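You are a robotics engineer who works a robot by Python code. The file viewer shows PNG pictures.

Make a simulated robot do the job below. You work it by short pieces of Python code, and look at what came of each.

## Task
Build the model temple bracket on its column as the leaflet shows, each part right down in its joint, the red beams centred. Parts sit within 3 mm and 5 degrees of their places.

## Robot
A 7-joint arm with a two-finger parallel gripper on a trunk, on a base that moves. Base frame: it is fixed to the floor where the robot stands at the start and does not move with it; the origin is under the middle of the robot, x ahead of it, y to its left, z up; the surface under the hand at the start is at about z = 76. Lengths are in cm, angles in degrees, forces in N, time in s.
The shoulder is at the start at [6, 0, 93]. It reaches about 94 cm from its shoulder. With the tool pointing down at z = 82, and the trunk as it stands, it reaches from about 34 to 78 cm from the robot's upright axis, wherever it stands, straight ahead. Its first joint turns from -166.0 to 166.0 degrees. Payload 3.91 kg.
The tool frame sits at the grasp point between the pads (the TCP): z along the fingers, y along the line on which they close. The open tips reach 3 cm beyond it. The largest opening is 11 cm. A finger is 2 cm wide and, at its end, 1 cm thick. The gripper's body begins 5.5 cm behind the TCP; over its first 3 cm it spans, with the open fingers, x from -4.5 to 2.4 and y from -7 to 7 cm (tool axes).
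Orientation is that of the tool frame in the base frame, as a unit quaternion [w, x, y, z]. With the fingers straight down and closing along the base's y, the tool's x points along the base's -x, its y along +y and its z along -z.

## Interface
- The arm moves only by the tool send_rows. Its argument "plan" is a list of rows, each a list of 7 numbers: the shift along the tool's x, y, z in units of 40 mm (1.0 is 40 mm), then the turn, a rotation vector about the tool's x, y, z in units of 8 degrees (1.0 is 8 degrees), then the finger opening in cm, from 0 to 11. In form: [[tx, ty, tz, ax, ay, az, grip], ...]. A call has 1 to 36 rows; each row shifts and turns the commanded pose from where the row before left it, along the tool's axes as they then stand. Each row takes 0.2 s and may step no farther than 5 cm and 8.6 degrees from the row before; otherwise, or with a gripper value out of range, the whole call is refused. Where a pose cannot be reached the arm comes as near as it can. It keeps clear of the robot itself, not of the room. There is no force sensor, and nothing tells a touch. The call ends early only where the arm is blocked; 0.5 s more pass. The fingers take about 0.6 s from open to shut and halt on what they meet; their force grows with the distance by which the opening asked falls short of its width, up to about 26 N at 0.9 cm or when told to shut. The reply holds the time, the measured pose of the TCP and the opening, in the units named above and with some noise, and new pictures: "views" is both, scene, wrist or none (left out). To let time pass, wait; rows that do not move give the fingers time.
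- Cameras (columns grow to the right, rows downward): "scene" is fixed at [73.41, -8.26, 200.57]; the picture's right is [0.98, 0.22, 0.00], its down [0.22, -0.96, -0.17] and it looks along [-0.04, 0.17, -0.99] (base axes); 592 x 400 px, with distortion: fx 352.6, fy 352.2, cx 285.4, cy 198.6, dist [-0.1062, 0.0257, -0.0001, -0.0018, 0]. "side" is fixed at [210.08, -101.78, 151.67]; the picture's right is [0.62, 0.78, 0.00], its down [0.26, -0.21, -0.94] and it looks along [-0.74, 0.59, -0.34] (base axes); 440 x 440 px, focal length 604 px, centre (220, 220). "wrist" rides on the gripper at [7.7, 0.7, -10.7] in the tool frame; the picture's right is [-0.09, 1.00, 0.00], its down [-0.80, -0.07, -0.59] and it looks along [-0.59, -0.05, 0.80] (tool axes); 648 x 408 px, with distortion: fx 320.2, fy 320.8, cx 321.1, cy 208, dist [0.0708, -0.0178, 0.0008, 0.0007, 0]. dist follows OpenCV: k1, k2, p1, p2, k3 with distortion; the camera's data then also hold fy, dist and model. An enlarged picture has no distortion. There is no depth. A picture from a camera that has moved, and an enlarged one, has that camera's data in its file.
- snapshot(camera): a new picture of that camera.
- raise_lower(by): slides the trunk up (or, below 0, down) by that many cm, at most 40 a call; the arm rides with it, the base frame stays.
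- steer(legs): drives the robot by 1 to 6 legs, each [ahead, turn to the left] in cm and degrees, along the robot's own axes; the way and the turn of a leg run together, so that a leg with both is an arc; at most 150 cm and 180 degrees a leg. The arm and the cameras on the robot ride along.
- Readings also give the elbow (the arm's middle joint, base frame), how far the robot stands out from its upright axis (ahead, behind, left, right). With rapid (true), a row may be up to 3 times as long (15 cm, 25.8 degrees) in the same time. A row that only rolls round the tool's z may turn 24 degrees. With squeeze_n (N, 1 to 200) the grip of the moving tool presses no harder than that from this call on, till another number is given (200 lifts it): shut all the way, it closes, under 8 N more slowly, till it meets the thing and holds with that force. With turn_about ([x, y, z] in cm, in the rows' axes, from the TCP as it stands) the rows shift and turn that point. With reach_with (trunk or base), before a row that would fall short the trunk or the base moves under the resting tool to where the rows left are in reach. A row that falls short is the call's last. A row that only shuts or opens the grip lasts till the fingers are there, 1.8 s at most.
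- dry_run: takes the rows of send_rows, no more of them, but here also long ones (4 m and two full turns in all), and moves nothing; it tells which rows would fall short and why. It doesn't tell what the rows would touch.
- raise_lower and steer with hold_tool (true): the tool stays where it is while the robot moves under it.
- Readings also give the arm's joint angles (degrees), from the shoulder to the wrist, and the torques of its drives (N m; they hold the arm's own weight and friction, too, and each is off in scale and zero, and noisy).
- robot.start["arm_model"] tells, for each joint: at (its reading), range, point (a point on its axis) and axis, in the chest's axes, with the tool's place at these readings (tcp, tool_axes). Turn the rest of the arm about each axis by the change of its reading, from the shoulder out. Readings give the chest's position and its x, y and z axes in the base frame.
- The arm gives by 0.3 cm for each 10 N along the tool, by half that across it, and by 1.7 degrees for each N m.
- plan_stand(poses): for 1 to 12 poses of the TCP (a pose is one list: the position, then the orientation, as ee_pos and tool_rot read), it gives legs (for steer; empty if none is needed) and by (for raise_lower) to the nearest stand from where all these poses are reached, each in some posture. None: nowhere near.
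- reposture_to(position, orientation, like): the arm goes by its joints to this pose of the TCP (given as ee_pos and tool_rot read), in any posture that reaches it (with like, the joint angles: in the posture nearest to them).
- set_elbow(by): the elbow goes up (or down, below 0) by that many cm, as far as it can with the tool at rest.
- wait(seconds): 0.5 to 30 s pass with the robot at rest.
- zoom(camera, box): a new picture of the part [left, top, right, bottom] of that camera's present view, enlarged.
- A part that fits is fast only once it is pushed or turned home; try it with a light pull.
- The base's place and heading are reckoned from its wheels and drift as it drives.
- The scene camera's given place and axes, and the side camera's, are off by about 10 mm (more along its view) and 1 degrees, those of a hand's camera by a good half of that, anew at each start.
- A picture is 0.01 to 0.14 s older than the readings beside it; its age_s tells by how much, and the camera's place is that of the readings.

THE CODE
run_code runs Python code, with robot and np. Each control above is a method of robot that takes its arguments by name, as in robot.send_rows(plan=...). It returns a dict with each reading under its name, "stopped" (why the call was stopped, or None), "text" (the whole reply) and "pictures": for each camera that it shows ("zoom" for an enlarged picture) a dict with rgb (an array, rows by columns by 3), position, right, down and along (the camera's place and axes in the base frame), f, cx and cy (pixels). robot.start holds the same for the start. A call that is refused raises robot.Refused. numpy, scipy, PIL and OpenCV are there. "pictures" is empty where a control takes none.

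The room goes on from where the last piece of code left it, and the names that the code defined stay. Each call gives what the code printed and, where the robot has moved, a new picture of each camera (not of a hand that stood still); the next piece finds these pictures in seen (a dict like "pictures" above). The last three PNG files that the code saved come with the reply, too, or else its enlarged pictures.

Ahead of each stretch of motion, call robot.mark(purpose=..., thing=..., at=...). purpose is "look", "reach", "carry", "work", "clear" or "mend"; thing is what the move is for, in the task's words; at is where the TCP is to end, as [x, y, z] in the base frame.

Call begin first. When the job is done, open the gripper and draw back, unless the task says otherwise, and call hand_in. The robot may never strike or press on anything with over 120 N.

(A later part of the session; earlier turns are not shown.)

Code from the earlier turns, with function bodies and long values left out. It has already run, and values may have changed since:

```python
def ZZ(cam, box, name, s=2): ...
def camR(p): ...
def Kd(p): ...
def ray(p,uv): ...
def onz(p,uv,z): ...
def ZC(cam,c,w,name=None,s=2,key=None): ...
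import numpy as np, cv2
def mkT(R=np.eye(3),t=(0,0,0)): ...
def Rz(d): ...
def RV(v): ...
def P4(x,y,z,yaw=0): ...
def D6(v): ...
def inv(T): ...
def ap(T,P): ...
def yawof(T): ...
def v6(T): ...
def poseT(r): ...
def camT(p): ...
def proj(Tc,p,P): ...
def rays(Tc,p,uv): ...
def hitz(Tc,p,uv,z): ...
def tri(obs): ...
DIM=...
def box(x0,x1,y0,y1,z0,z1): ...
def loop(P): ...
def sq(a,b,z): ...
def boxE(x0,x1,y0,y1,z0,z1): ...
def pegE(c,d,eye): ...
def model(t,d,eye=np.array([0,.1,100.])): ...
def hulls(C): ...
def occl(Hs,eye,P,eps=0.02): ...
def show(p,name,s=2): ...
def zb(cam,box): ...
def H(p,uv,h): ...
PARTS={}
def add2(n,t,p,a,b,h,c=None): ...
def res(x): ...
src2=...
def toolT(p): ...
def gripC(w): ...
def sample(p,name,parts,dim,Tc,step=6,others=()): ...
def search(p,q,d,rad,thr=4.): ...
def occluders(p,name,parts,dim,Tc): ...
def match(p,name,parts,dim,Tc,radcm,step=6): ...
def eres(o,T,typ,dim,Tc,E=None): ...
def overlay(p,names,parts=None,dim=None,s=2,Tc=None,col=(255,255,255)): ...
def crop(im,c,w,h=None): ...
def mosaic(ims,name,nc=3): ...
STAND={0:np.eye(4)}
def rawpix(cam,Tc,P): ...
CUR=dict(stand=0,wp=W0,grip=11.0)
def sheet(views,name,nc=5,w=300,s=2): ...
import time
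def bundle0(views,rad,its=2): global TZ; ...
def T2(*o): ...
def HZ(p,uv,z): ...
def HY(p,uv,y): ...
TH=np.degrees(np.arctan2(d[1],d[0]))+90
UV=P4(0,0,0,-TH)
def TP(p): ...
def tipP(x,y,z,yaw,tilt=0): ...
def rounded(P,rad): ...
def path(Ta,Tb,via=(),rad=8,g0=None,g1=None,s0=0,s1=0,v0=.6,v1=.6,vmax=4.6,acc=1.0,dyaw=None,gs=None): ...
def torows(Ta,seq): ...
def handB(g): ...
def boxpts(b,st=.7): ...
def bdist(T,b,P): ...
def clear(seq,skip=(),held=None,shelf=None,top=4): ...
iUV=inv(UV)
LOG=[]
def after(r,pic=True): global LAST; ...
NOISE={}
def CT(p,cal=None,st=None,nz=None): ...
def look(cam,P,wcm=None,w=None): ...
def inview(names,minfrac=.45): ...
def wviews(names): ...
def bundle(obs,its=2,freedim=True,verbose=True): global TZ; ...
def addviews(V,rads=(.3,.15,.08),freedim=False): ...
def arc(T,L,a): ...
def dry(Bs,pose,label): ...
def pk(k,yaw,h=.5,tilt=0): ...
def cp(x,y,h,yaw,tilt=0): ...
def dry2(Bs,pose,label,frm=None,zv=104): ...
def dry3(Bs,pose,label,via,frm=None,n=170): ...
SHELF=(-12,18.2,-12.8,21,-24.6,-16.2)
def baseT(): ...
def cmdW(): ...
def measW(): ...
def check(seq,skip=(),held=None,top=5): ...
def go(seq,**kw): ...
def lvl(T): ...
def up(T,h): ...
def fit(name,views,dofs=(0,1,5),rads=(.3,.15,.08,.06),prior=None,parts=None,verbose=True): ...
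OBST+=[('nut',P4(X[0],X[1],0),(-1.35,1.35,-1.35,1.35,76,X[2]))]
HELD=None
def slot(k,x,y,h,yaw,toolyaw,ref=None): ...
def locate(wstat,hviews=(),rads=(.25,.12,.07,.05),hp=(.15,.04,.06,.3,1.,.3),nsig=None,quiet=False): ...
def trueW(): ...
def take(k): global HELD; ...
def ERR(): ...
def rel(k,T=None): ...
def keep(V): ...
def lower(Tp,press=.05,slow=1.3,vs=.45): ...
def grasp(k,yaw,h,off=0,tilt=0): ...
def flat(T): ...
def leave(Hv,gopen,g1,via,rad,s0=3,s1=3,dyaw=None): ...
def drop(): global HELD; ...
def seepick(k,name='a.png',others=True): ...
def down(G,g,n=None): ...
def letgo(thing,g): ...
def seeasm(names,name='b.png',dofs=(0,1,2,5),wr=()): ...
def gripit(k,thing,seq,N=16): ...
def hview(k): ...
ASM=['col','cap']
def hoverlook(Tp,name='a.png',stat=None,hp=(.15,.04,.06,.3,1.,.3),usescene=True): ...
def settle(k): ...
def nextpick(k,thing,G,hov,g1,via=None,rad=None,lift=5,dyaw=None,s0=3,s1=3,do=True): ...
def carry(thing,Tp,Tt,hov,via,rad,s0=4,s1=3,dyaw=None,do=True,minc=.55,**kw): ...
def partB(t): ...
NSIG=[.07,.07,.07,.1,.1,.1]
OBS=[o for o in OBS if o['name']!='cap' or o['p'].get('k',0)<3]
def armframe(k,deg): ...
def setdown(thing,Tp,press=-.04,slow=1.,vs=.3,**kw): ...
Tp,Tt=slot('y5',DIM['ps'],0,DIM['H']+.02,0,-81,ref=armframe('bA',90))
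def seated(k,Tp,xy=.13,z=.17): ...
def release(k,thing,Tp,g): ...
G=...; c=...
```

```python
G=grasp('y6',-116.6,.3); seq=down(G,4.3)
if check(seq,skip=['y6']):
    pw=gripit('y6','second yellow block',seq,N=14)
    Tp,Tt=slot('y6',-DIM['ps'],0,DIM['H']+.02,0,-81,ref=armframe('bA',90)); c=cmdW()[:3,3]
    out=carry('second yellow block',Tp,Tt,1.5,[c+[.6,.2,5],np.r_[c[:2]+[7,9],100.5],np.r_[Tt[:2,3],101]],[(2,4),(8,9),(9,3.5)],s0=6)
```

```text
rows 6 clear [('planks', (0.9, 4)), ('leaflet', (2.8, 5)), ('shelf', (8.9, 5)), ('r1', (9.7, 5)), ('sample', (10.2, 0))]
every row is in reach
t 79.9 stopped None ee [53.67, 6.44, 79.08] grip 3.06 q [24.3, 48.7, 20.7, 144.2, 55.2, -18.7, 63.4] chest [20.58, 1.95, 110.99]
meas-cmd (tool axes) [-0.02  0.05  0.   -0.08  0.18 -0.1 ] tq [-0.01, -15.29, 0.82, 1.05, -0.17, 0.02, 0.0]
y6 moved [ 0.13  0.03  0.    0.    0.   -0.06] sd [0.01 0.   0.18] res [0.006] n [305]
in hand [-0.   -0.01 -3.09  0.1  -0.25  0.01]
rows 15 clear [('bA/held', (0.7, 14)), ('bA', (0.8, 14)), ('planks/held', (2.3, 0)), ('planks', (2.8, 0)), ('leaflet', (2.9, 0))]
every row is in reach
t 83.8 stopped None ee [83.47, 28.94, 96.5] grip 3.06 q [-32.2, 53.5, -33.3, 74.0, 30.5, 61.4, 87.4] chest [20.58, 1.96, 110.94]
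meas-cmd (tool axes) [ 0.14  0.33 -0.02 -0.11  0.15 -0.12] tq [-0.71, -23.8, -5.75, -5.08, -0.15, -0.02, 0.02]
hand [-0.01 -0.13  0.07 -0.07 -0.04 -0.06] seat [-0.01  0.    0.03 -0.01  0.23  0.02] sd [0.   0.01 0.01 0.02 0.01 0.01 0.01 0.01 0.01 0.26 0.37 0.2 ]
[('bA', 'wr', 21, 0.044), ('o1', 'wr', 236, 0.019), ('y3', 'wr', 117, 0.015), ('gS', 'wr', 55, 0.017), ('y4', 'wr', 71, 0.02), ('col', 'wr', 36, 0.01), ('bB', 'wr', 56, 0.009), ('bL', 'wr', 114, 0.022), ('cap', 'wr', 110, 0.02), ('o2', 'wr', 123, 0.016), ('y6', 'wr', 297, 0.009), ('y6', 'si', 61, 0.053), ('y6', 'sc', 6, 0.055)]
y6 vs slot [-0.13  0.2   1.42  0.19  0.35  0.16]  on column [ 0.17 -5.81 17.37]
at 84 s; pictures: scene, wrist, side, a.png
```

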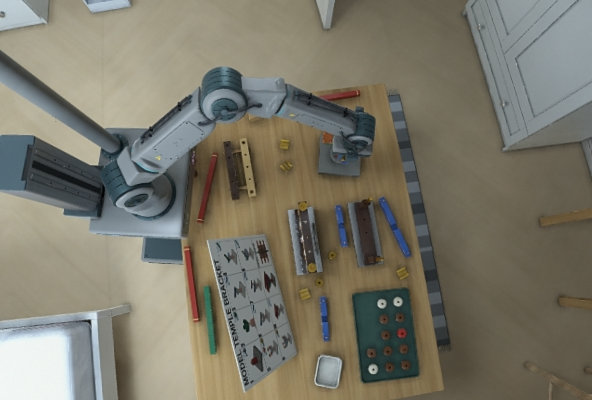

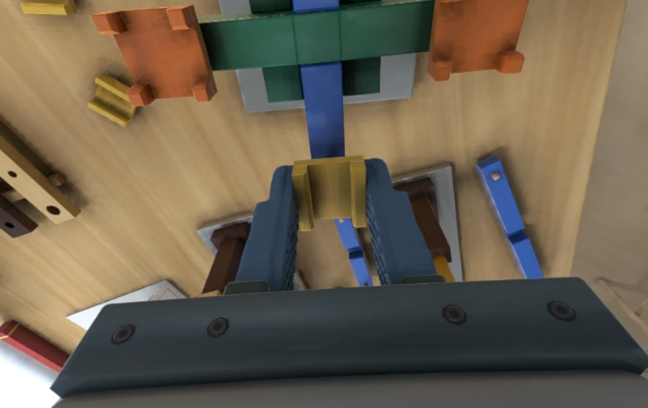

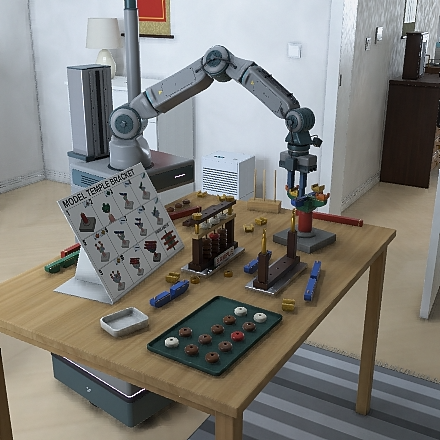

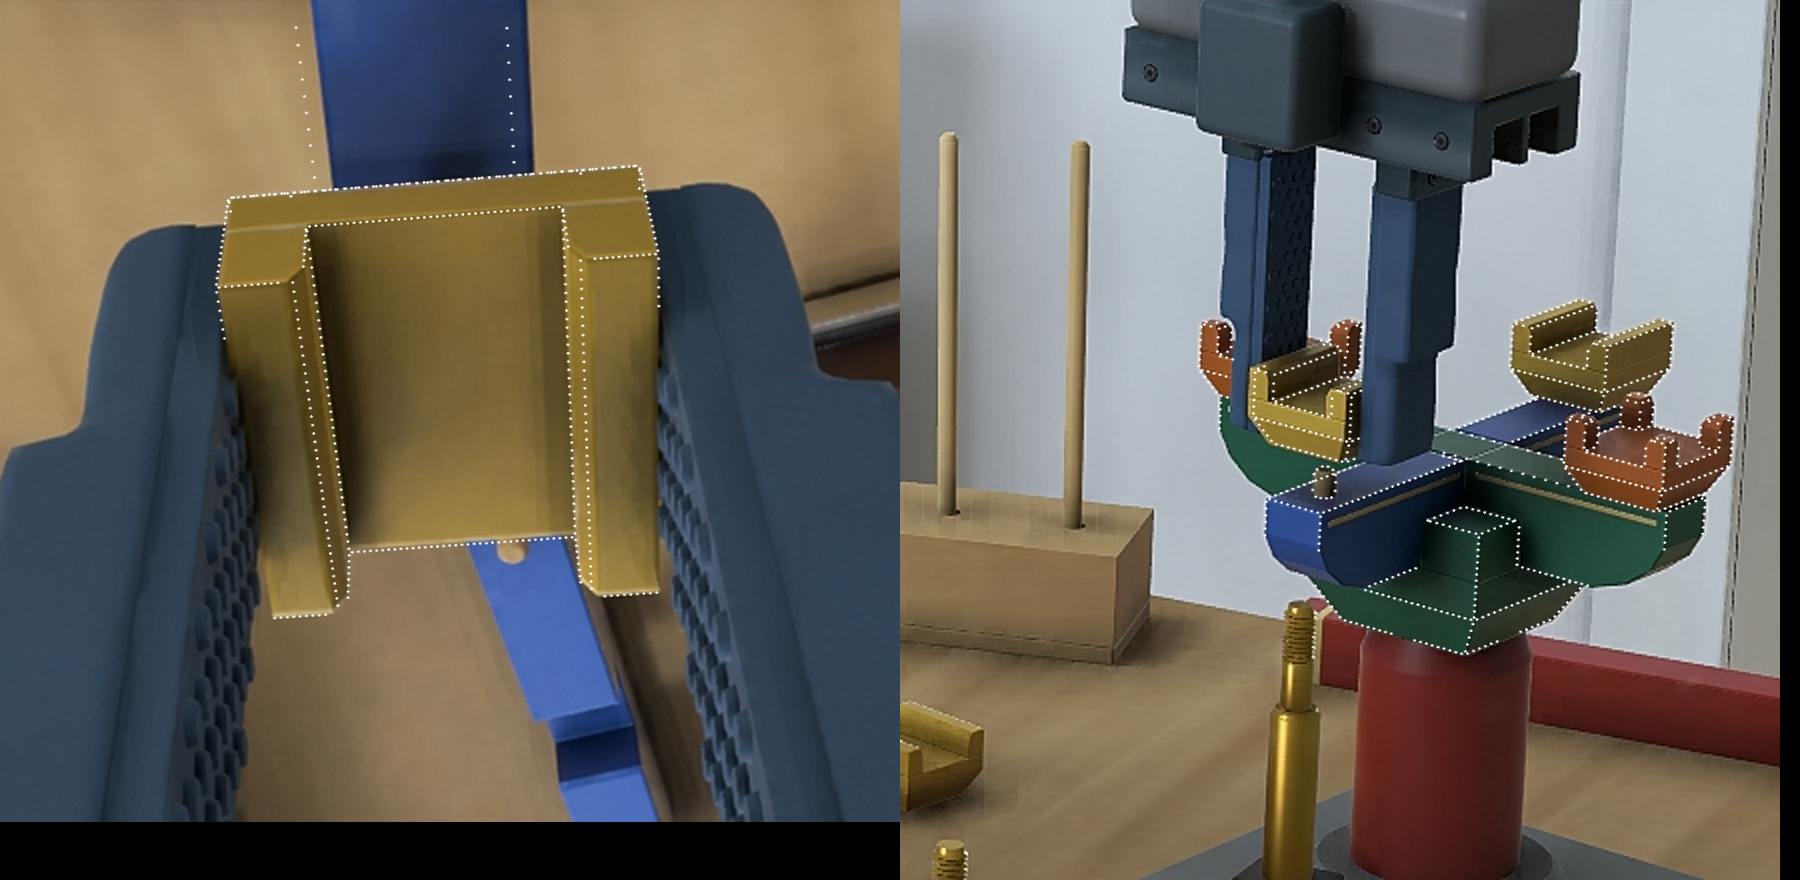

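```python
src7b=r'''
def locate1(wstat,hviews,rads,hp,nsig,nz,H0):
    k=len(LOG); h=np.zeros(6); M=measW()
    def pT(nz,h):
        T=M@D6(nz); c=mkT(t=(0,0,2.5)); return T@c@D6(h)@inv(c)@H0
    for rad in rads:
        NOISE[k]=nz
        if HELD: PARTS[HELD[0]]['T']=pT(nz,h)
        for p in list(hviews)+[p for p,_ in wstat]: p['tool']=M@D6(nz)
        obs=[m for m in([match(p,n,PARTS,DIM,CT(p),rad,5) for p,n in wstat]+[match(p,HELD[0],PARTS,DIM,CT(p),rad,5) for p in hviews]) if m]
        for it in range(3):
            A=np.diag(1/np.r_[nsig,hp]**2); b=-np.r_[nz,h]/np.r_[nsig,hp]**2; med=[]; score=0
            for m in obs:
                p=m['p']; o=PARTS[m['name']]; held=bool(HELD) and m['name']==HELD[0]
                E=model(o['t'],DIM,ap(inv(o['T']),CT(p)[:3,3]))[1]
                f=lambda x:eres(m,pT(x[:6],x[6:]) if held else o['T'],o['t'],DIM,CT(p,nz=x[:6]),E)
                x=np.r_[nz,h]; r=f(x); J=np.array([(f(x+1e-3*np.eye(12)[j])-r)/1e-3 if(j<6 or held) else 0*r for j in range(12)]).T
                sg=max(.5,.02*m['sc'])*(1 if held or m['name'] in ASM[1:] else 1.6); c=max(sg,rad*m['sc']*.4); w=m['w']/(1+(r/c)**2)/sg**2*min(1,25/len(r))
                A+=J.T@(J*w[:,None]); b-=J.T@(w*r); score+=(m['w']*np.exp(-(r/m['sc']/.03)**2)).sum()*min(1,60/m['N'])
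                med.append((m['name'],p['cam'][:2],'%d/%d'%(len(r),m['N']),round(float(np.median(abs(r))/m['sc']),3)))
            d=np.linalg.solve(A,b); nz=nz+d[:6]; h=h+d[6:]
    return score,nz,h,(pT(nz,h) if HELD else None),med
def locate(wstat,hviews=(),rads=(.3,.15,.08,.06),hp=(.15,.04,.06,.3,1.,.3),nsig=None,quiet=False):
    k=len(LOG); H0=HELD[1] if HELD else None; nsig=np.array(nsig or NSIG); e=v6(inv(CUR['meas'])@CUR['cmd'])[:3]
    R=[locate1(wstat,hviews,rads,hp,nsig,np.r_[s,0,0,0],H0) for s in(np.zeros(3),np.clip(e,-.3,.3))]
    if np.abs(R[0][1]-R[1][1])[:3].max()>.03:
        R+=[locate1(wstat,hviews,rads[1:],hp,nsig,np.r_[np.array(s)+e/2,0,0,0],H0) for s in([.12,0,0],[-.12,0,0],[0,.12,0],[0,-.12,0])]
    sc,nz,h,T,med=max(R,key=lambda r:r[0]); NOISE[k]=nz
    for p in list(hviews)+[p for p,_ in wstat]: p['tool']=measW()@D6(nz)
    if HELD: PARTS[HELD[0]]['T']=T; HELD[1]=inv(measW()@D6(nz))@T
    if not quiet: print('hand',nz.round(2),'seat',h.round(2),'scores',[round(r[0]) for r in R]); print(' '.join('%s/%s:%s:%.3f'%m for m in med))
'''
open('tk7b.py','w').write(src7b); exec(src7b)
NSIG=[.1,.1,.1,.1,.1,.1]
OBS=[o for o in OBS if o['p'].get('k',0)!=len(LOG)]
t=time.time(); out=hoverlook(Tp); print(time.time()-t)
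```

```text
hand [ 0.   -0.28 -0.02  0.06  0.03 -0.09] seat [-0.05  0.    0.1  -0.07 -0.11  0.06] scores [428, 432]
bA/wr:52/52:0.024 o1/wr:371/385:0.011 y3/wr:160/198:0.010 gS/wr:54/55:0.022 y4/wr:318/342:0.010 col/wr:51/51:0.008 bB/wr:152/160:0.013 bL/wr:203/203:0.031 cap/wr:190/190:0.023 o2/wr:187/203:0.008 y6/wr:307/326:0.006 y6/si:67/68:0.021 y6/sc:8/8:0.015
y6 vs slot [-0.09  0.05  1.41  0.13  0.3   0.13]  on column [ 0.01 -5.85 17.36]
61.80647420883179
at 84 s; pictures: a.png
```

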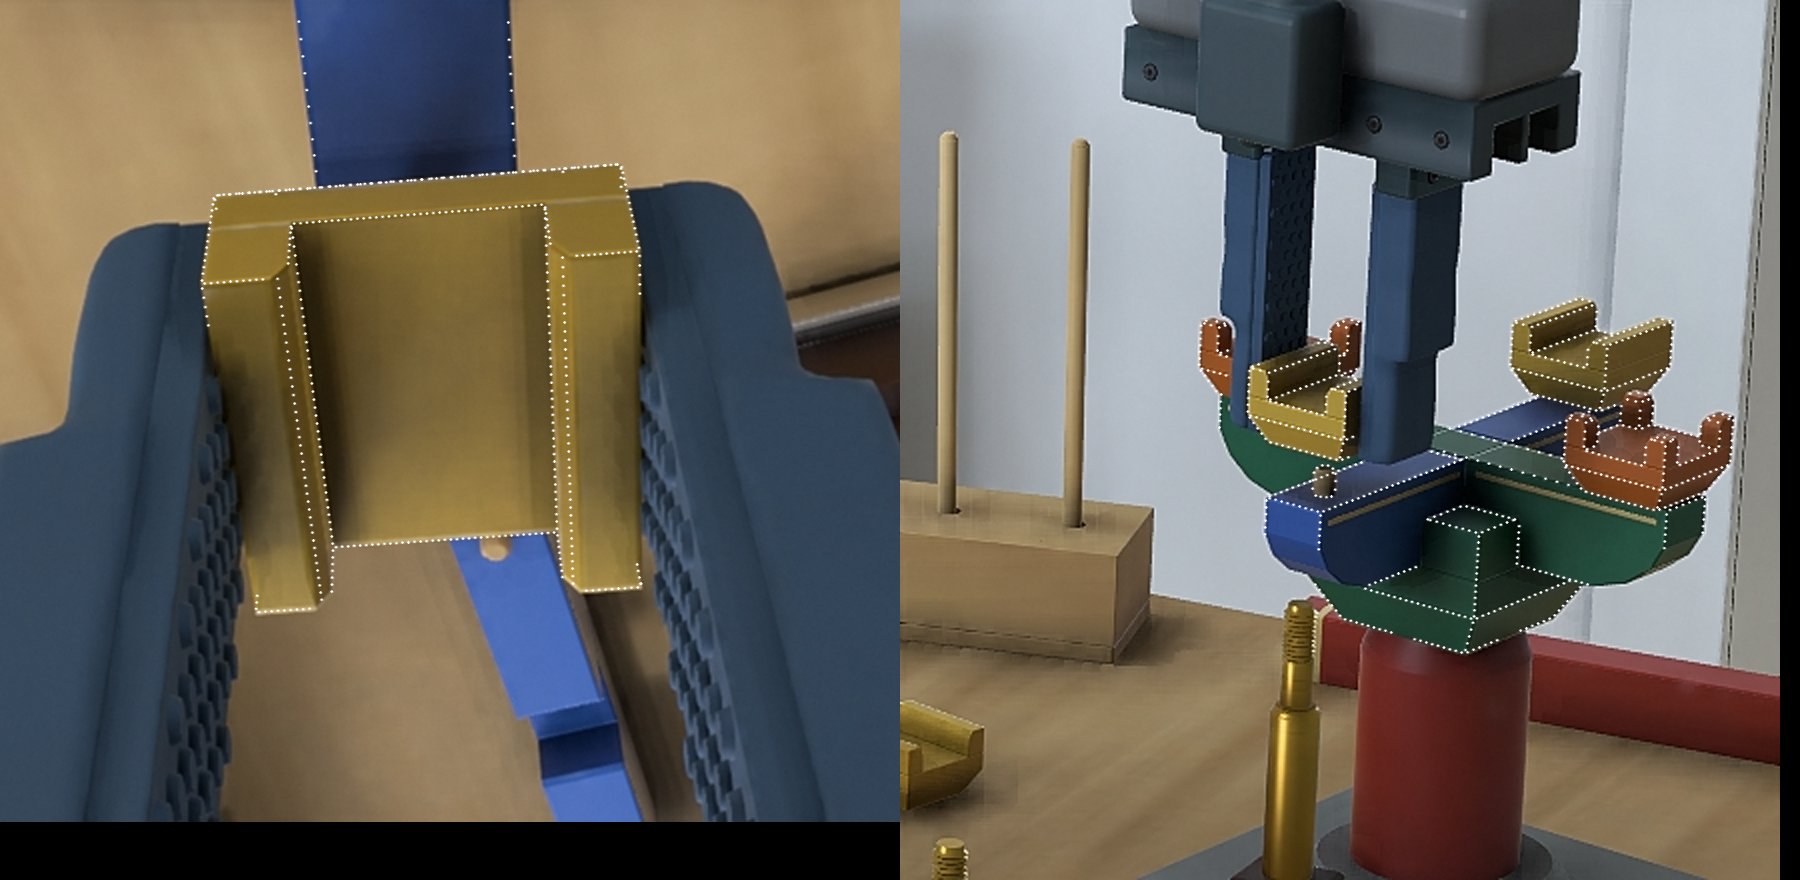

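```python
_HC={}
def lochulls(t):
    key=(t,tuple(round(float(v),3) for v in DIM.values()))
    if key not in _HC:
        C=model(t,DIM)[0]; V=np.concatenate(C); c=(V.min(0)+V.max(0))/2; _HC[key]=(hulls(C),c,np.linalg.norm(V-c,axis=1).max())
    return _HC[key]
def movehulls(Hs,T): 
    Ti=inv(T); return [h@Ti for h in Hs]
_GC={}
def occluders(p,name,parts,dim,Tc):
    out=[]; eye=Tc[:3,3]; _,c,r0=lochulls(parts[name]['t']); c=ap(parts[name]['T'],c); d0=np.linalg.norm(c-eye); dv=(c-eye)/d0
    for k,o in parts.items():
        if k==name: continue
        Hs,c2,r=lochulls(o['t']); v=ap(o['T'],c2)-eye; d=np.linalg.norm(v)
        if d-r<d0+r0 and np.arccos(np.clip(v@dv/d,-1,1))<np.arcsin(min(1,r/d))+np.arcsin(min(1,r0/d0)): out.append(movehulls(Hs,o['T']))
    if p.get('tool') is not None:
        g=round(p['grip'],2)
        if g not in _GC: _GC[g]=hulls(gripC(g))
        out.append(movehulls(_GC[g],p['tool']))
    return out
src2s=src2[src2.index('def sample'):src2.index('def search')].replace("hulls([ap(pt['T'],c) for c in C])","movehulls(lochulls(pt['t'])[0],pt['T'])"); exec(src2s)
t=time.time()
out=setdown('second yellow block',Tp,-.02); print(time.time()-t)
release('y6','second yellow block',Tp,4.4)
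```

```text
t 85.9 stopped None ee [83.37, 28.79, 95.1] grip 3.06 q [-32.9, 54.8, -34.4, 74.5, 31.8, 60.4, 87.1] chest [20.58, 1.82, 110.9]
meas-cmd (tool axes) [-0.04  0.08 -0.11 -0.18 -0.04  0.21] tq [0.29, -23.4, -5.73, -4.91, -0.22, -0.06, -0.04]
hand [ 0.14 -0.06  0.03 -0.04  0.03 -0.06] seat [-0.    0.    0.01  0.    0.15 -0.04] scores [336, 336]
o1/wr:376/388:0.010 y3/wr:162/200:0.010 gS/wr:54/55:0.021 y4/wr:259/286:0.011 bB/wr:160/166:0.015 bL/wr:194/194:0.032 o2/wr:185/197:0.006 y6/wr:305/330:0.007 y6/si:65/66:0.021 y6/sc:8/8:0.014
y6 vs slot [ 0.05 -0.01  0.06  0.17 -0.04 -0.33]  on column [-0.05 -5.99 16.01]
57.59639525413513
t 86.6 stopped None ee [83.39, 28.78, 95.08] grip 4.47 q [-32.8, 54.8, -34.4, 74.5, 31.8, 60.4, 87.1] chest [20.58, 1.82, 110.9]
meas-cmd (tool axes) [-0.03  0.09 -0.1  -0.17 -0.04  0.22] tq [-0.41, -23.15, -5.71, -5.3, -0.16, -0.04, -0.01]
at 87 s; pictures: scene, wrist, side, a.png
```

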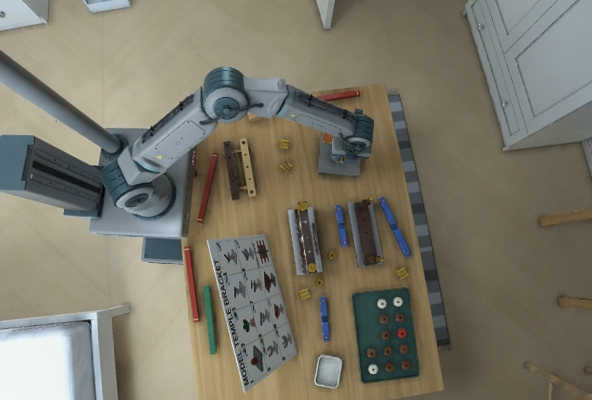

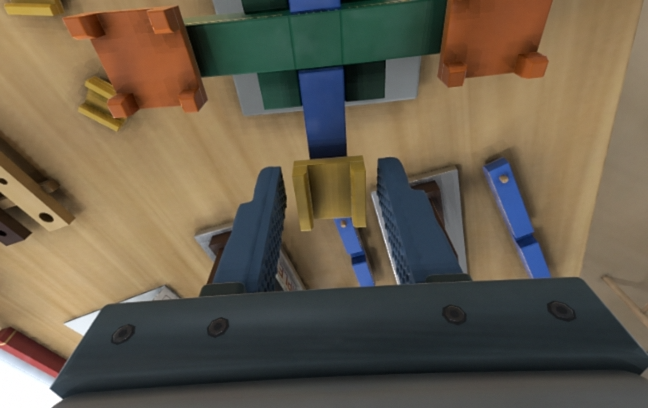

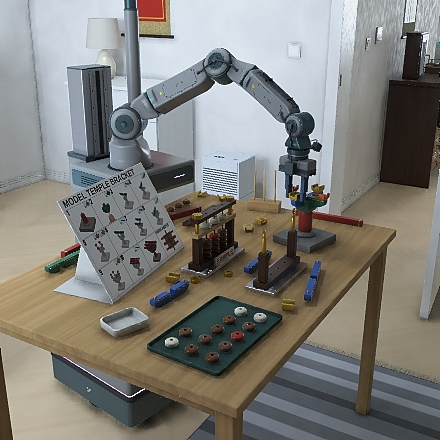

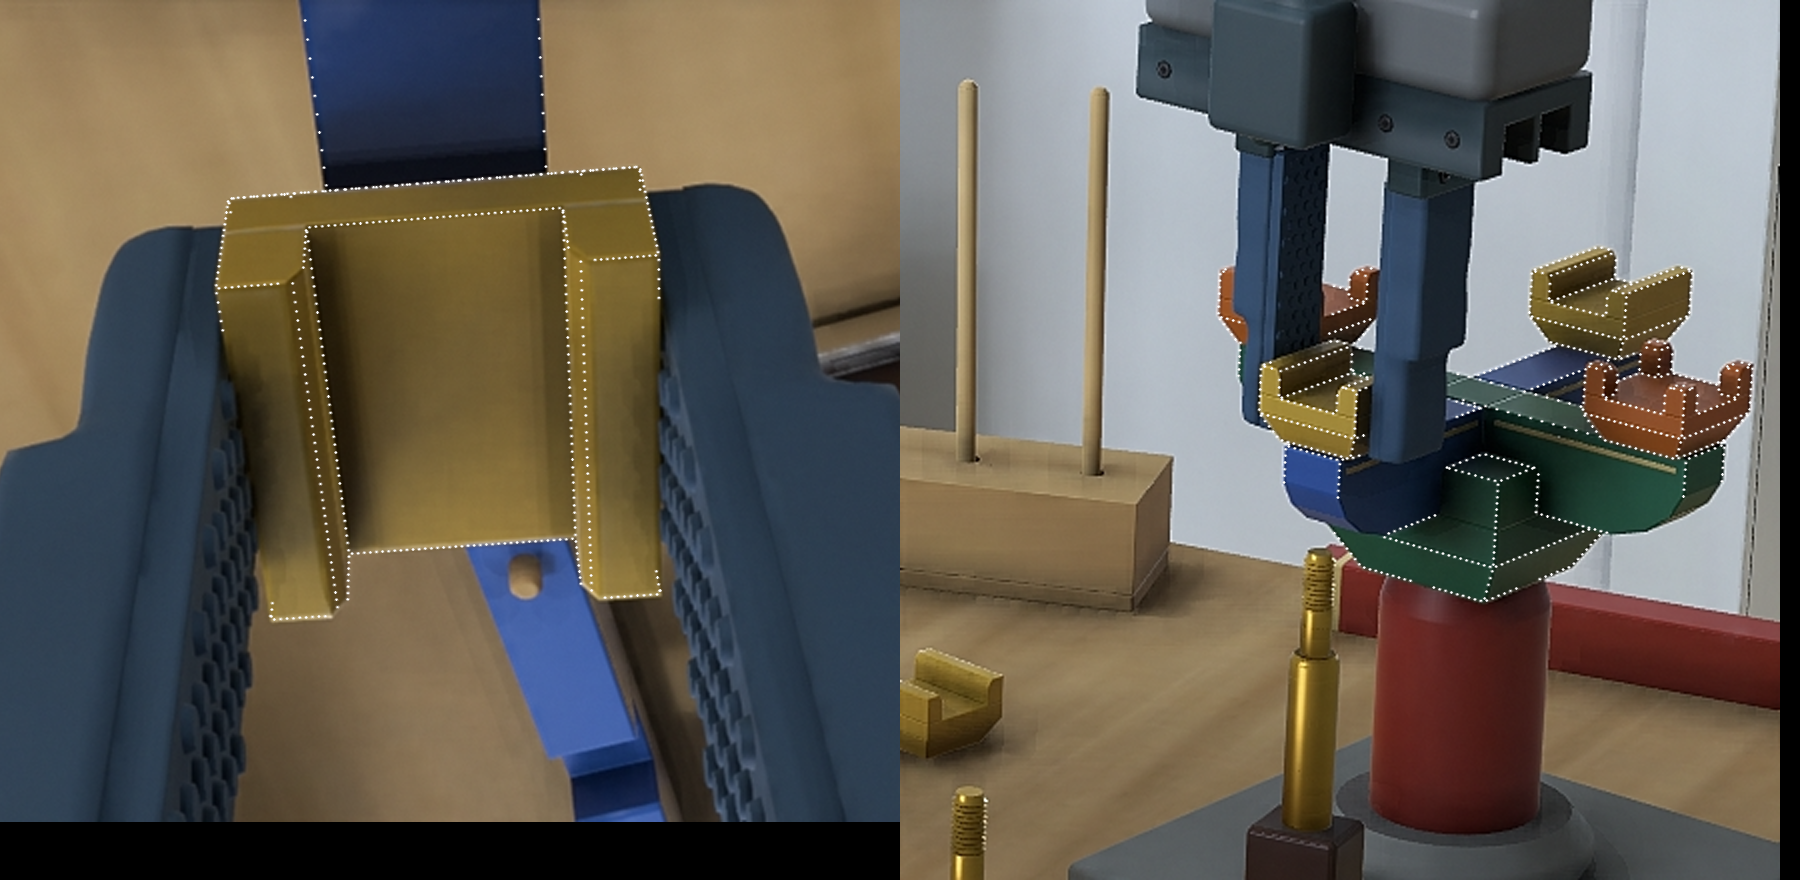

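```python
c=cmdW(); Hh=TP([*ap(iUV,[90.5,-10,103]),-72])
seq=path(c,Hh,via=[c[:3,3]+[0,0,6]],rad=[(3.5,4)],g0=4.4,g1=3.6,s0=4,v0=.7,v1=.8)
if check(seq[1:]):
    robot.mark(purpose='clear',thing='second yellow block',at=Hh[:3,3].tolist()); go(seq)
Bn=flat(baseT()); print(v6(UV@Bn))
B2=arc(Bn,14.9,TH-yawof(Bn)); print(v6(UV@B2))
for f in np.linspace(0,1,6):
    B=arc(Bn,14.9*f,(TH-yawof(Bn))*f); P=ap(B,boxpts(SHELF))
    print(round(f,1),[(k,round(bdist(T,b,P),1)) for k,T,b in OBST if k in('leaflet','rods','planks')],'column front u',ap(UV@B,[[-7.3,-8,0],[-7.3,8,0]])[:,0])
seeasm(['y5','y6','o1','o2'])
```

```text
rows 5 clear [('y6', (1.5, 0)), ('bA', (3.3, 0)), ('o2', (4.0, 0)), ('o1', (4.1, 0)), ('cap', (5.2, 0))]
every row is in reach
t 88.4 stopped None ee [87.93, 23.19, 102.98] grip 3.7 q [-24.0, 52.0, -33.4, 64.3, 27.4, 71.1, 75.0] chest [20.58, 1.82, 110.9]
meas-cmd (tool axes) [ 0.06 -0.01 -0.04 -0.02  0.24 -0.09] tq [-0.57, -24.22, -5.36, -5.8, -0.12, -0.06, 0.04]
[ 19.86  -5.19 110.9    0.     0.   -10.27]
[ 34.68  -6.52 110.9    0.     0.    -0.  ]
0.0 [('leaflet', np.float64(11.2)), ('rods', np.float64(21.3)), ('planks', np.float64(9.5))] column front u [11.25 14.1 ]
0.2 [('leaflet', np.float64(8.2)), ('rods', np.float64(19.1)), ('planks', np.float64(8.3))] column front u [14.43 16.72]
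0.4 [('leaflet', np.float64(5.5)), ('rods', np.float64(17.0)), ('planks', np.float64(7.5))] column front u [17.64 19.36]
0.6 [('leaflet', np.float64(3.4)), ('rods', np.float64(14.9)), ('planks', np.float64(7.4))] column front u [20.87 22.01]
0.8 [('leaflet', np.float64(3.1)), ('rods', np.float64(12.8)), ('planks', np.float64(7.4))] column front u [24.12 24.69]
1.0 [('leaflet', np.float64(3.3)), ('rods', np.float64(10.7)), ('planks', np.float64(7.4))] column front u [27.38 27.38]
y5 moved [ 0.02 -0.01 -0.01  0.    0.    0.04] sd [0.01 0.01 0.01 0.3 ] res [0.02, 0.028] n [86, 39]
    y5 on column [ -0.02   6.04  15.95  -0.    -0.   -90.45]
y6 moved [ 0.03 -0.01  0.03  0.    0.    0.31] sd [0.01 0.01 0.01 0.3 ] res [0.022, 0.006] n [100, 14]
    y6 on column [ -0.07  -6.02  15.98  -0.    -0.   -90.46]
o1 moved [-0.03  0.04 -0.02  0.    0.    0.34] sd [0.01 0.01 0.01 0.33] res [0.019, 0.043] n [92, 17]
    o1 on column [-6.08  0.16 15.94  0.    0.   -0.55]
o2 moved [-0.02  0.02 -0.01  0.    0.   -0.03] sd [0.02 0.03 0.01 0.34] res [0.018, 0.066] n [102, 7]
    o2 on column [ 5.91  0.04 15.95  0.    0.   -0.53]
at 88 s; pictures: scene, wrist, side, b.png
```

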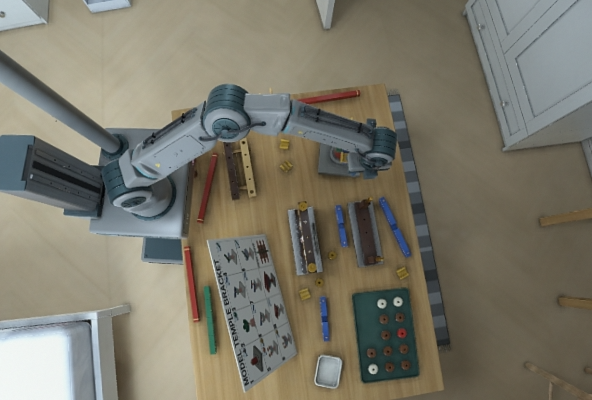

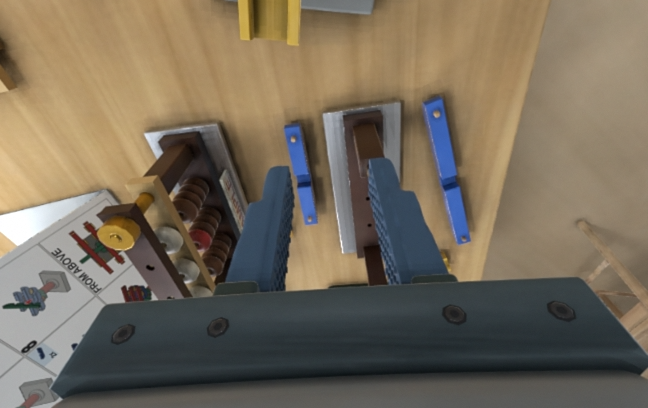

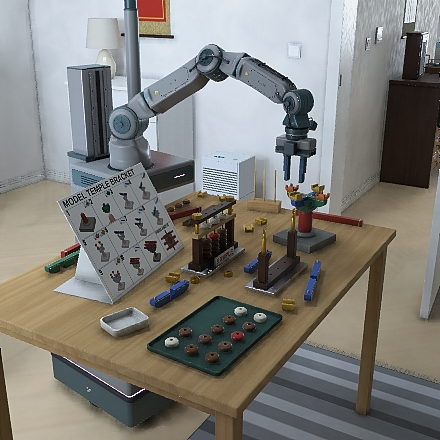

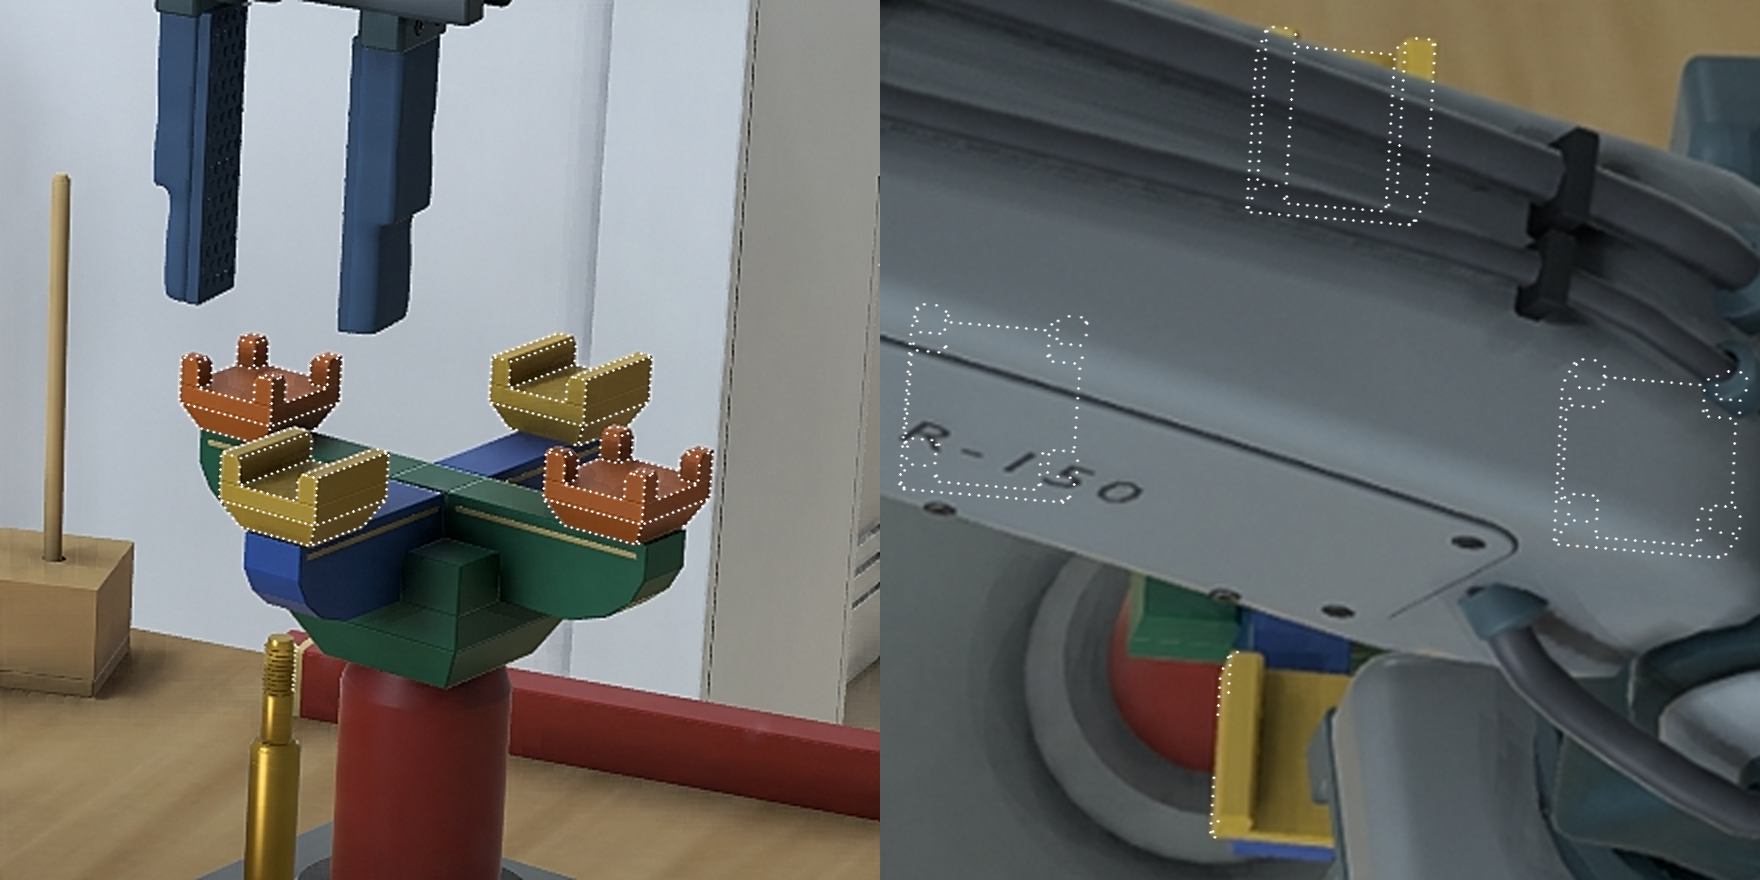

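```python
G=grasp('bL',-54,.9,1.5)
robot.mark(purpose='reach',thing='long blue arm',at=G[:3,3].tolist())
r=robot.steer(legs=[[14.8,float(TH-yawof(Bn))]],hold_tool=True)
STAND[2]=STAND[1].copy(); CUR['stand']=2; after(r); print(r['text'])
print('meas-cmd',v6(inv(CUR['cmd'])@CUR['meas']))
WV=wviews(['bB','bL'])+[(look('wrist',ap(PARTS['y6']['T'],[0,0,1]),10),'y6')]
NSIG_=NSIG
locate(WV,rads=(.8,.4,.15,.08,.06),nsig=[.6,.6,.1,.1,.1,.6])
mosaic([overlay(p,[k],s=1) for p,k in WV],'a.png',3)
```

```text
t 92.4 stopped None ee [87.77, 22.87, 103.11] grip 3.7 q [-26.8, 32.7, -40.8, 103.0, 26.0, 54.0, 68.2] chest [34.67, 5.85, 110.94]
time_s: 92.4
ee_pos: [87.77, 22.87, 103.11]
tool_rot: [-0.001, 0.591, 0.807, 0.0]
grip_width: 3.7
joint angles: [-26.8, 32.7, -40.8, 103.0, 26.0, 54.0, 68.2]
joint torques: [-0.38, -17.4, -4.82, -4.88, -0.15, 0.01, 0.0]
elbow: [57.47, 23.2, 141.47]
trunk travel left (down, up): [-55.6, 5.4]
robot x, y, heading: [34.59, 6.03, 20.8]
stands out: [61.5, 25.5, 25.8, 25.8]
chest position: [34.67, 5.85, 110.94]
chest axes: [[0.9338, 0.3579, 0.0], [-0.3579, 0.9338, 0.0], [0.0, 0.0, 1.0]]
meas-cmd [-0.16 -0.15 -0.12  0.04  0.33  0.32]
hand [ 0.21  0.14 -0.03 -0.    0.03 -0.11] seat [0. 0. 0. 0. 0. 0.] scores [108, 110]
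bB/wr:278/278:0.014 bL/wr:257/257:0.021 y6/wr:184/184:0.021
at 92 s; pictures: scene, wrist, side, a.png
```

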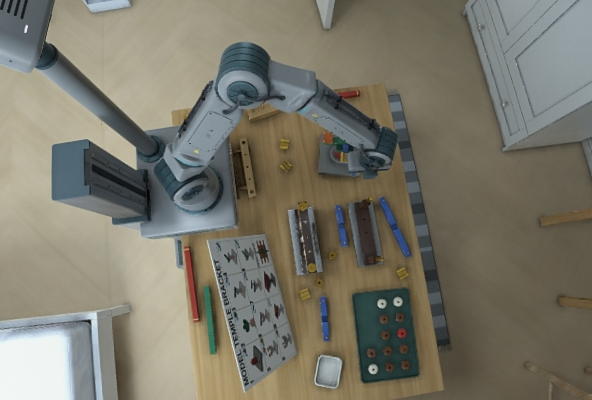

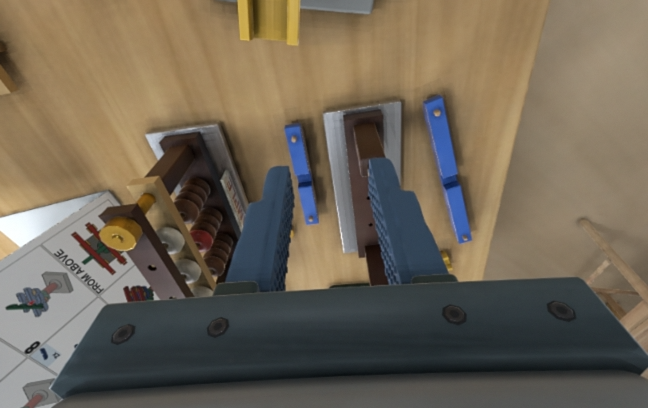

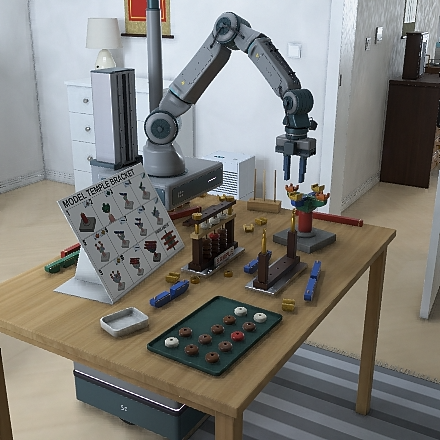

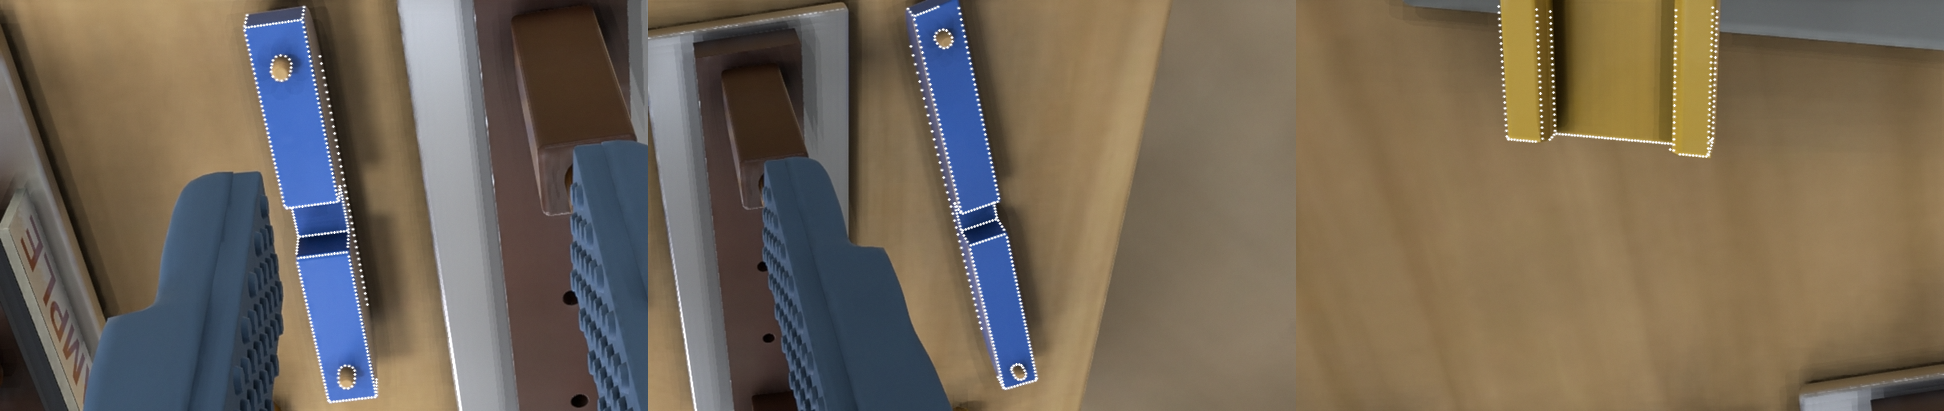

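```python
def newstand():
    Tw=trueW(); STAND[CUR['stand']]=flat(lvl(Tw)@inv(lvl(CUR['meas']))); STAND[CUR['stand']][2,3]=0
    NOISE[len(LOG)]=v6(inv(measW())@Tw); CUR['cmd']=lvl(CUR['meas']); print('stand',v6(STAND[CUR['stand']]),NOISE[len(LOG)])
newstand()
G=grasp('bL',-54,.9,1.5); c=cmdW()[:3,3]
pw=nextpick('bL','long blue arm',G,3.8,3.6,via=[np.r_[G[:2,3],102]],rad=[(13,11)],s0=0,s1=8)
seeasm(['y5','y6','o1','o2'])
```

```text
stand [0.22 0.05 0.   0.   0.   0.15] [ 0.   -0.   -0.03 -0.    0.03 -0.  ]
end clearance [('frame', (2.6, 0)), ('postN', (5.1, 0)), ('postS', (7.3, 0))]
rows 9 clear [('bL', (2.3, 8)), ('frame', (3.5, 8)), ('postN', (5.1, 1)), ('postS', (7.3, 8)), ('y6', (10.7, 0))]
every row is in reach
t 95.7 stopped None ee [105.8, 14.32, 83.53] grip 3.7 q [2.4, 68.6, -26.6, 63.3, 30.8, 54.5, 43.3] chest [34.69, 5.86, 110.94]
meas-cmd (tool axes) [ 0.11  0.06  0.02 -0.04  0.18  0.12] tq [-0.28, -25.16, -4.97, -5.07, -0.18, -0.04, 0.03]
hand [-0.01 -0.08  0.11  0.01 -0.01  0.  ] seat [0. 0. 0. 0. 0. 0.] scores [34, 34]
bL/wr:128/128:0.024
bL moved [0.   0.   0.   0.   0.   0.01] sd [0.02 0.01 0.06] res [0.023] n [128]
y5 moved [ 0.    0.   -0.05  0.    0.   -0.21] sd [0.01 0.01 0.01 0.28] res [0.028, 0.019] n [36, 92]
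    y5 on column [ -0.01   6.04  15.9   -0.    -0.   -90.66]
y6 moved [0.07 0.04 0.02 0.   0.   0.13] sd [0.02 0.01 0.01 0.33] res [0.02, 0.028] n [101, 11]
    y6 on column [ -0.03  -6.09  15.99  -0.    -0.   -90.33]
o1 moved [ 0.03 -0.05  0.01  0.    0.   -0.21] sd [0.02 0.02 0.01 0.33] res [0.016, 0.042] n [92, 9]
    o1 on column [-6.05  0.11 15.96  0.    0.   -0.76]
o2 moved [ 0.03  0.01 -0.04  0.    0.    0.28] sd [0.01 0.01 0.02 0.3 ] res [0.044, 0.019] n [31, 69]
    o2 on column [ 5.93  0.05 15.91  0.    0.   -0.25]
at 96 s; pictures: scene, wrist, side, a.png, b.png
```

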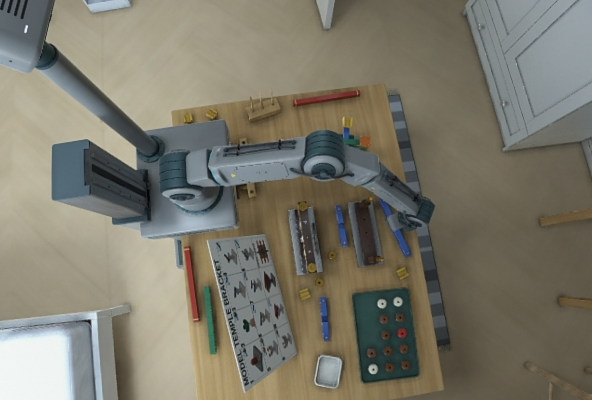

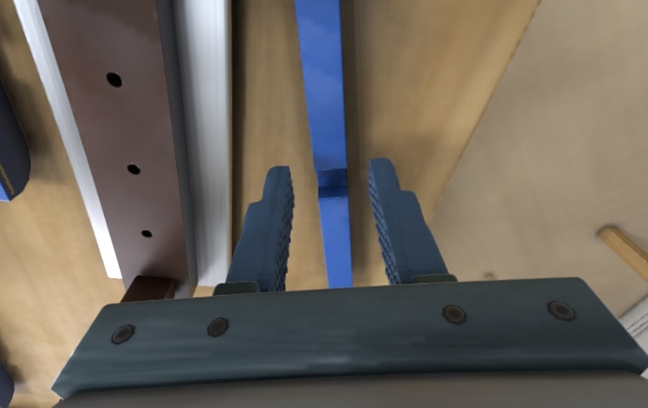

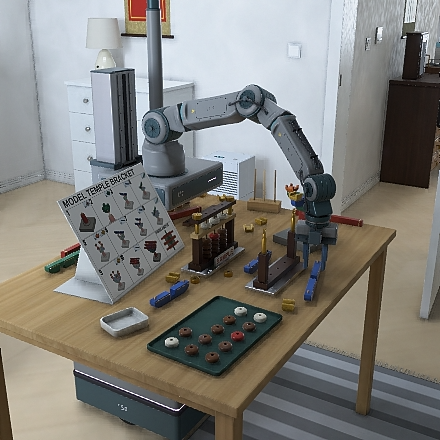

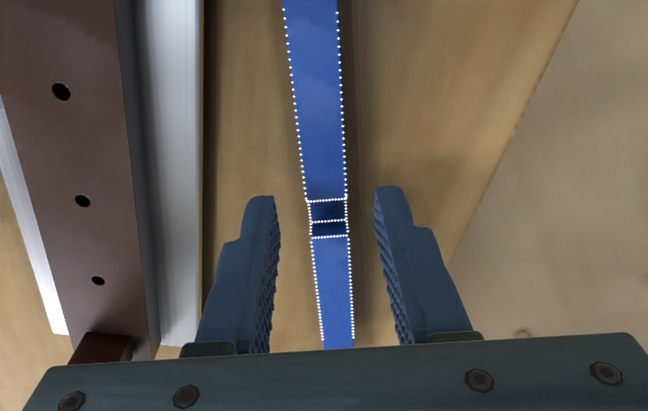

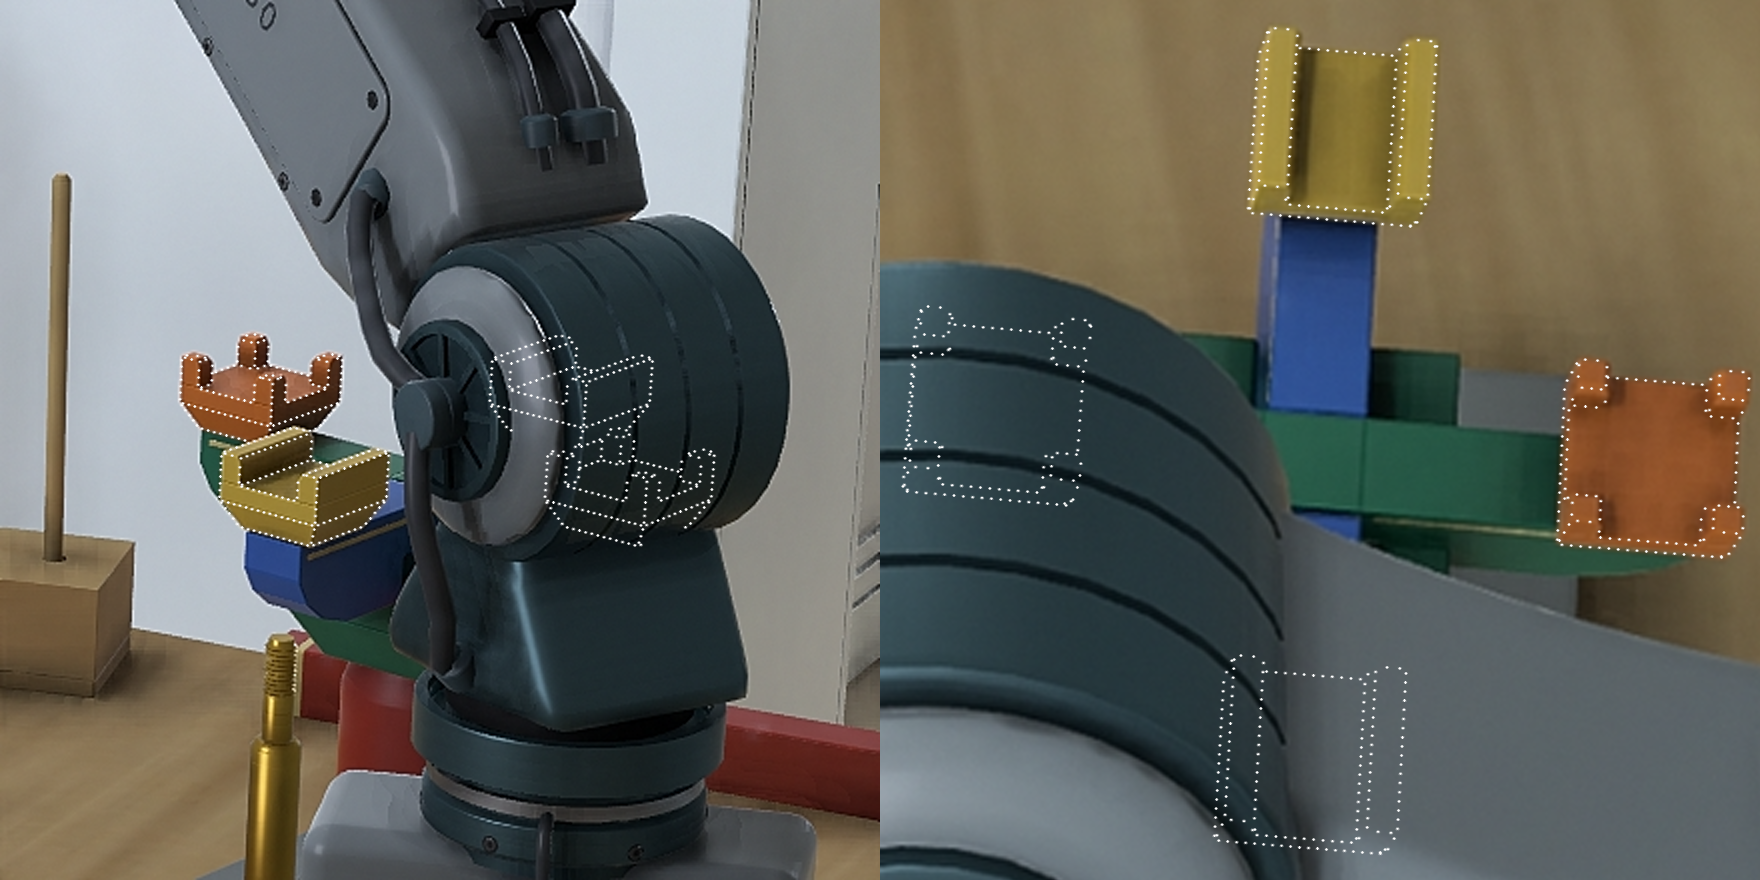

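```python
def setrel(k,x,y,z,yaw): PARTS[k]['T']=PARTS['col']['T']@P4(x,y,z,yaw)
setrel('y5',0,6.05,15.96,-90.5); setrel('y6',-.06,-6.,15.96,-90.45); setrel('o1',-6.05,.12,15.96,-.85); setrel('o2',5.93,.03,15.96,-.5)
DIM['W']=1.78
def armhulls():
    B=baseT(); sh=ap(B,[6,0,0]); el=ap(STAND[CUR['stand']],LAST['elbow']); M=measW(); wr=ap(M,[0,0,-20.5])
    S_=np.array([[x,y,z] for x in(-1,0,1) for y in(-1,0,1) for z in(-1,0,1) if (x,y,z)!=(0,0,0)],float); S_/=np.linalg.norm(S_,axis=1)[:,None]
    return hulls([np.r_[sh+8*S_,el+8.5*S_],np.r_[el+7.5*S_,wr+6.3*S_],np.r_[wr+6*S_,ap(M,[0,0,-14])+4*S_],ap(M,box(3,10,-1,2.5,-15,-9.5))])
_look=look
def look(cam,P,wcm=None,w=None):
    p=_look(cam,P,wcm,w)
    if cam!='wrist': p['arm']=armhulls()
    return p
_occ=occluders
def occluders(p,name,parts,dim,Tc):
    o=_occ(p,name,parts,dim,Tc)
    if 'arm' in p: o.append(p['arm'])
    return o
locate([(pw,'bL')]); fit('bL',[pw])
G=grasp('bL',-54,.9,1.5); pw=gripit('bL','long blue arm',down(G,3.4),N=18)
def mid(a,b):
    A,B=PARTS[a]['T'][:3,3],PARTS[b]['T'][:3,3]; d=A-B; return P4(*((A+B)/2),np.degrees(np.arctan2(d[1],d[0])))
Ry=mid('y5','y6'); print(v6(inv(PARTS['col']['T'])@Ry))
Rl=PARTS['col']['T']@P4(-.03,.05,15.96+DIM['y2'],89.65)
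Tp,Tt=slot('bL',0,0,0,0,-81,ref=Rl); c=cmdW()[:3,3]
seq=carry('long blue arm',Tp,Tt,1.7,[np.r_[c[:2],104],np.r_[Tt[:2,3],103]],[(12,8),(9,4)],s0=12,do=False)
```

```text
hand [ 0.01 -0.08  0.06  0.01 -0.   -0.01] seat [0. 0. 0. 0. 0. 0.] scores [45, 45]
bL/wr:129/129:0.012
bL moved [ 0.01  0.    0.    0.    0.   -0.01] sd [0.01 0.01 0.05] res [0.012] n [129]
t 98.1 stopped None ee [105.92, 14.18, 79.83] grip 1.76 q [2.5, 72.9, -27.1, 61.4, 33.4, 52.7, 42.2] chest [34.61, 5.8, 111.16]
meas-cmd (tool axes) [ 0.11  0.09  0.22 -0.1   0.4   0.23] tq [0.03, -25.33, -4.98, -4.72, -0.19, 0.14, 0.01]
bL moved [-0.07  0.11  0.    0.    0.    0.14] sd [0.01 0.01 0.08] res [0.011] n [87]
in hand [ 1.43  0.01 -3.75 -0.07 -0.22  0.26]
[-0.03  0.02 15.96  0.    0.   89.71]
rows 16 clear [('y5/held', (0.9, 15)), ('y6/held', (0.9, 15)), ('bA/held', (2.2, 15)), ('y5', (2.6, 15)), ('frame/held', (2.7, 0))]
every row is in reach
not moved
at 98 s; pictures: scene, wrist, side, 519_zoom.png
```

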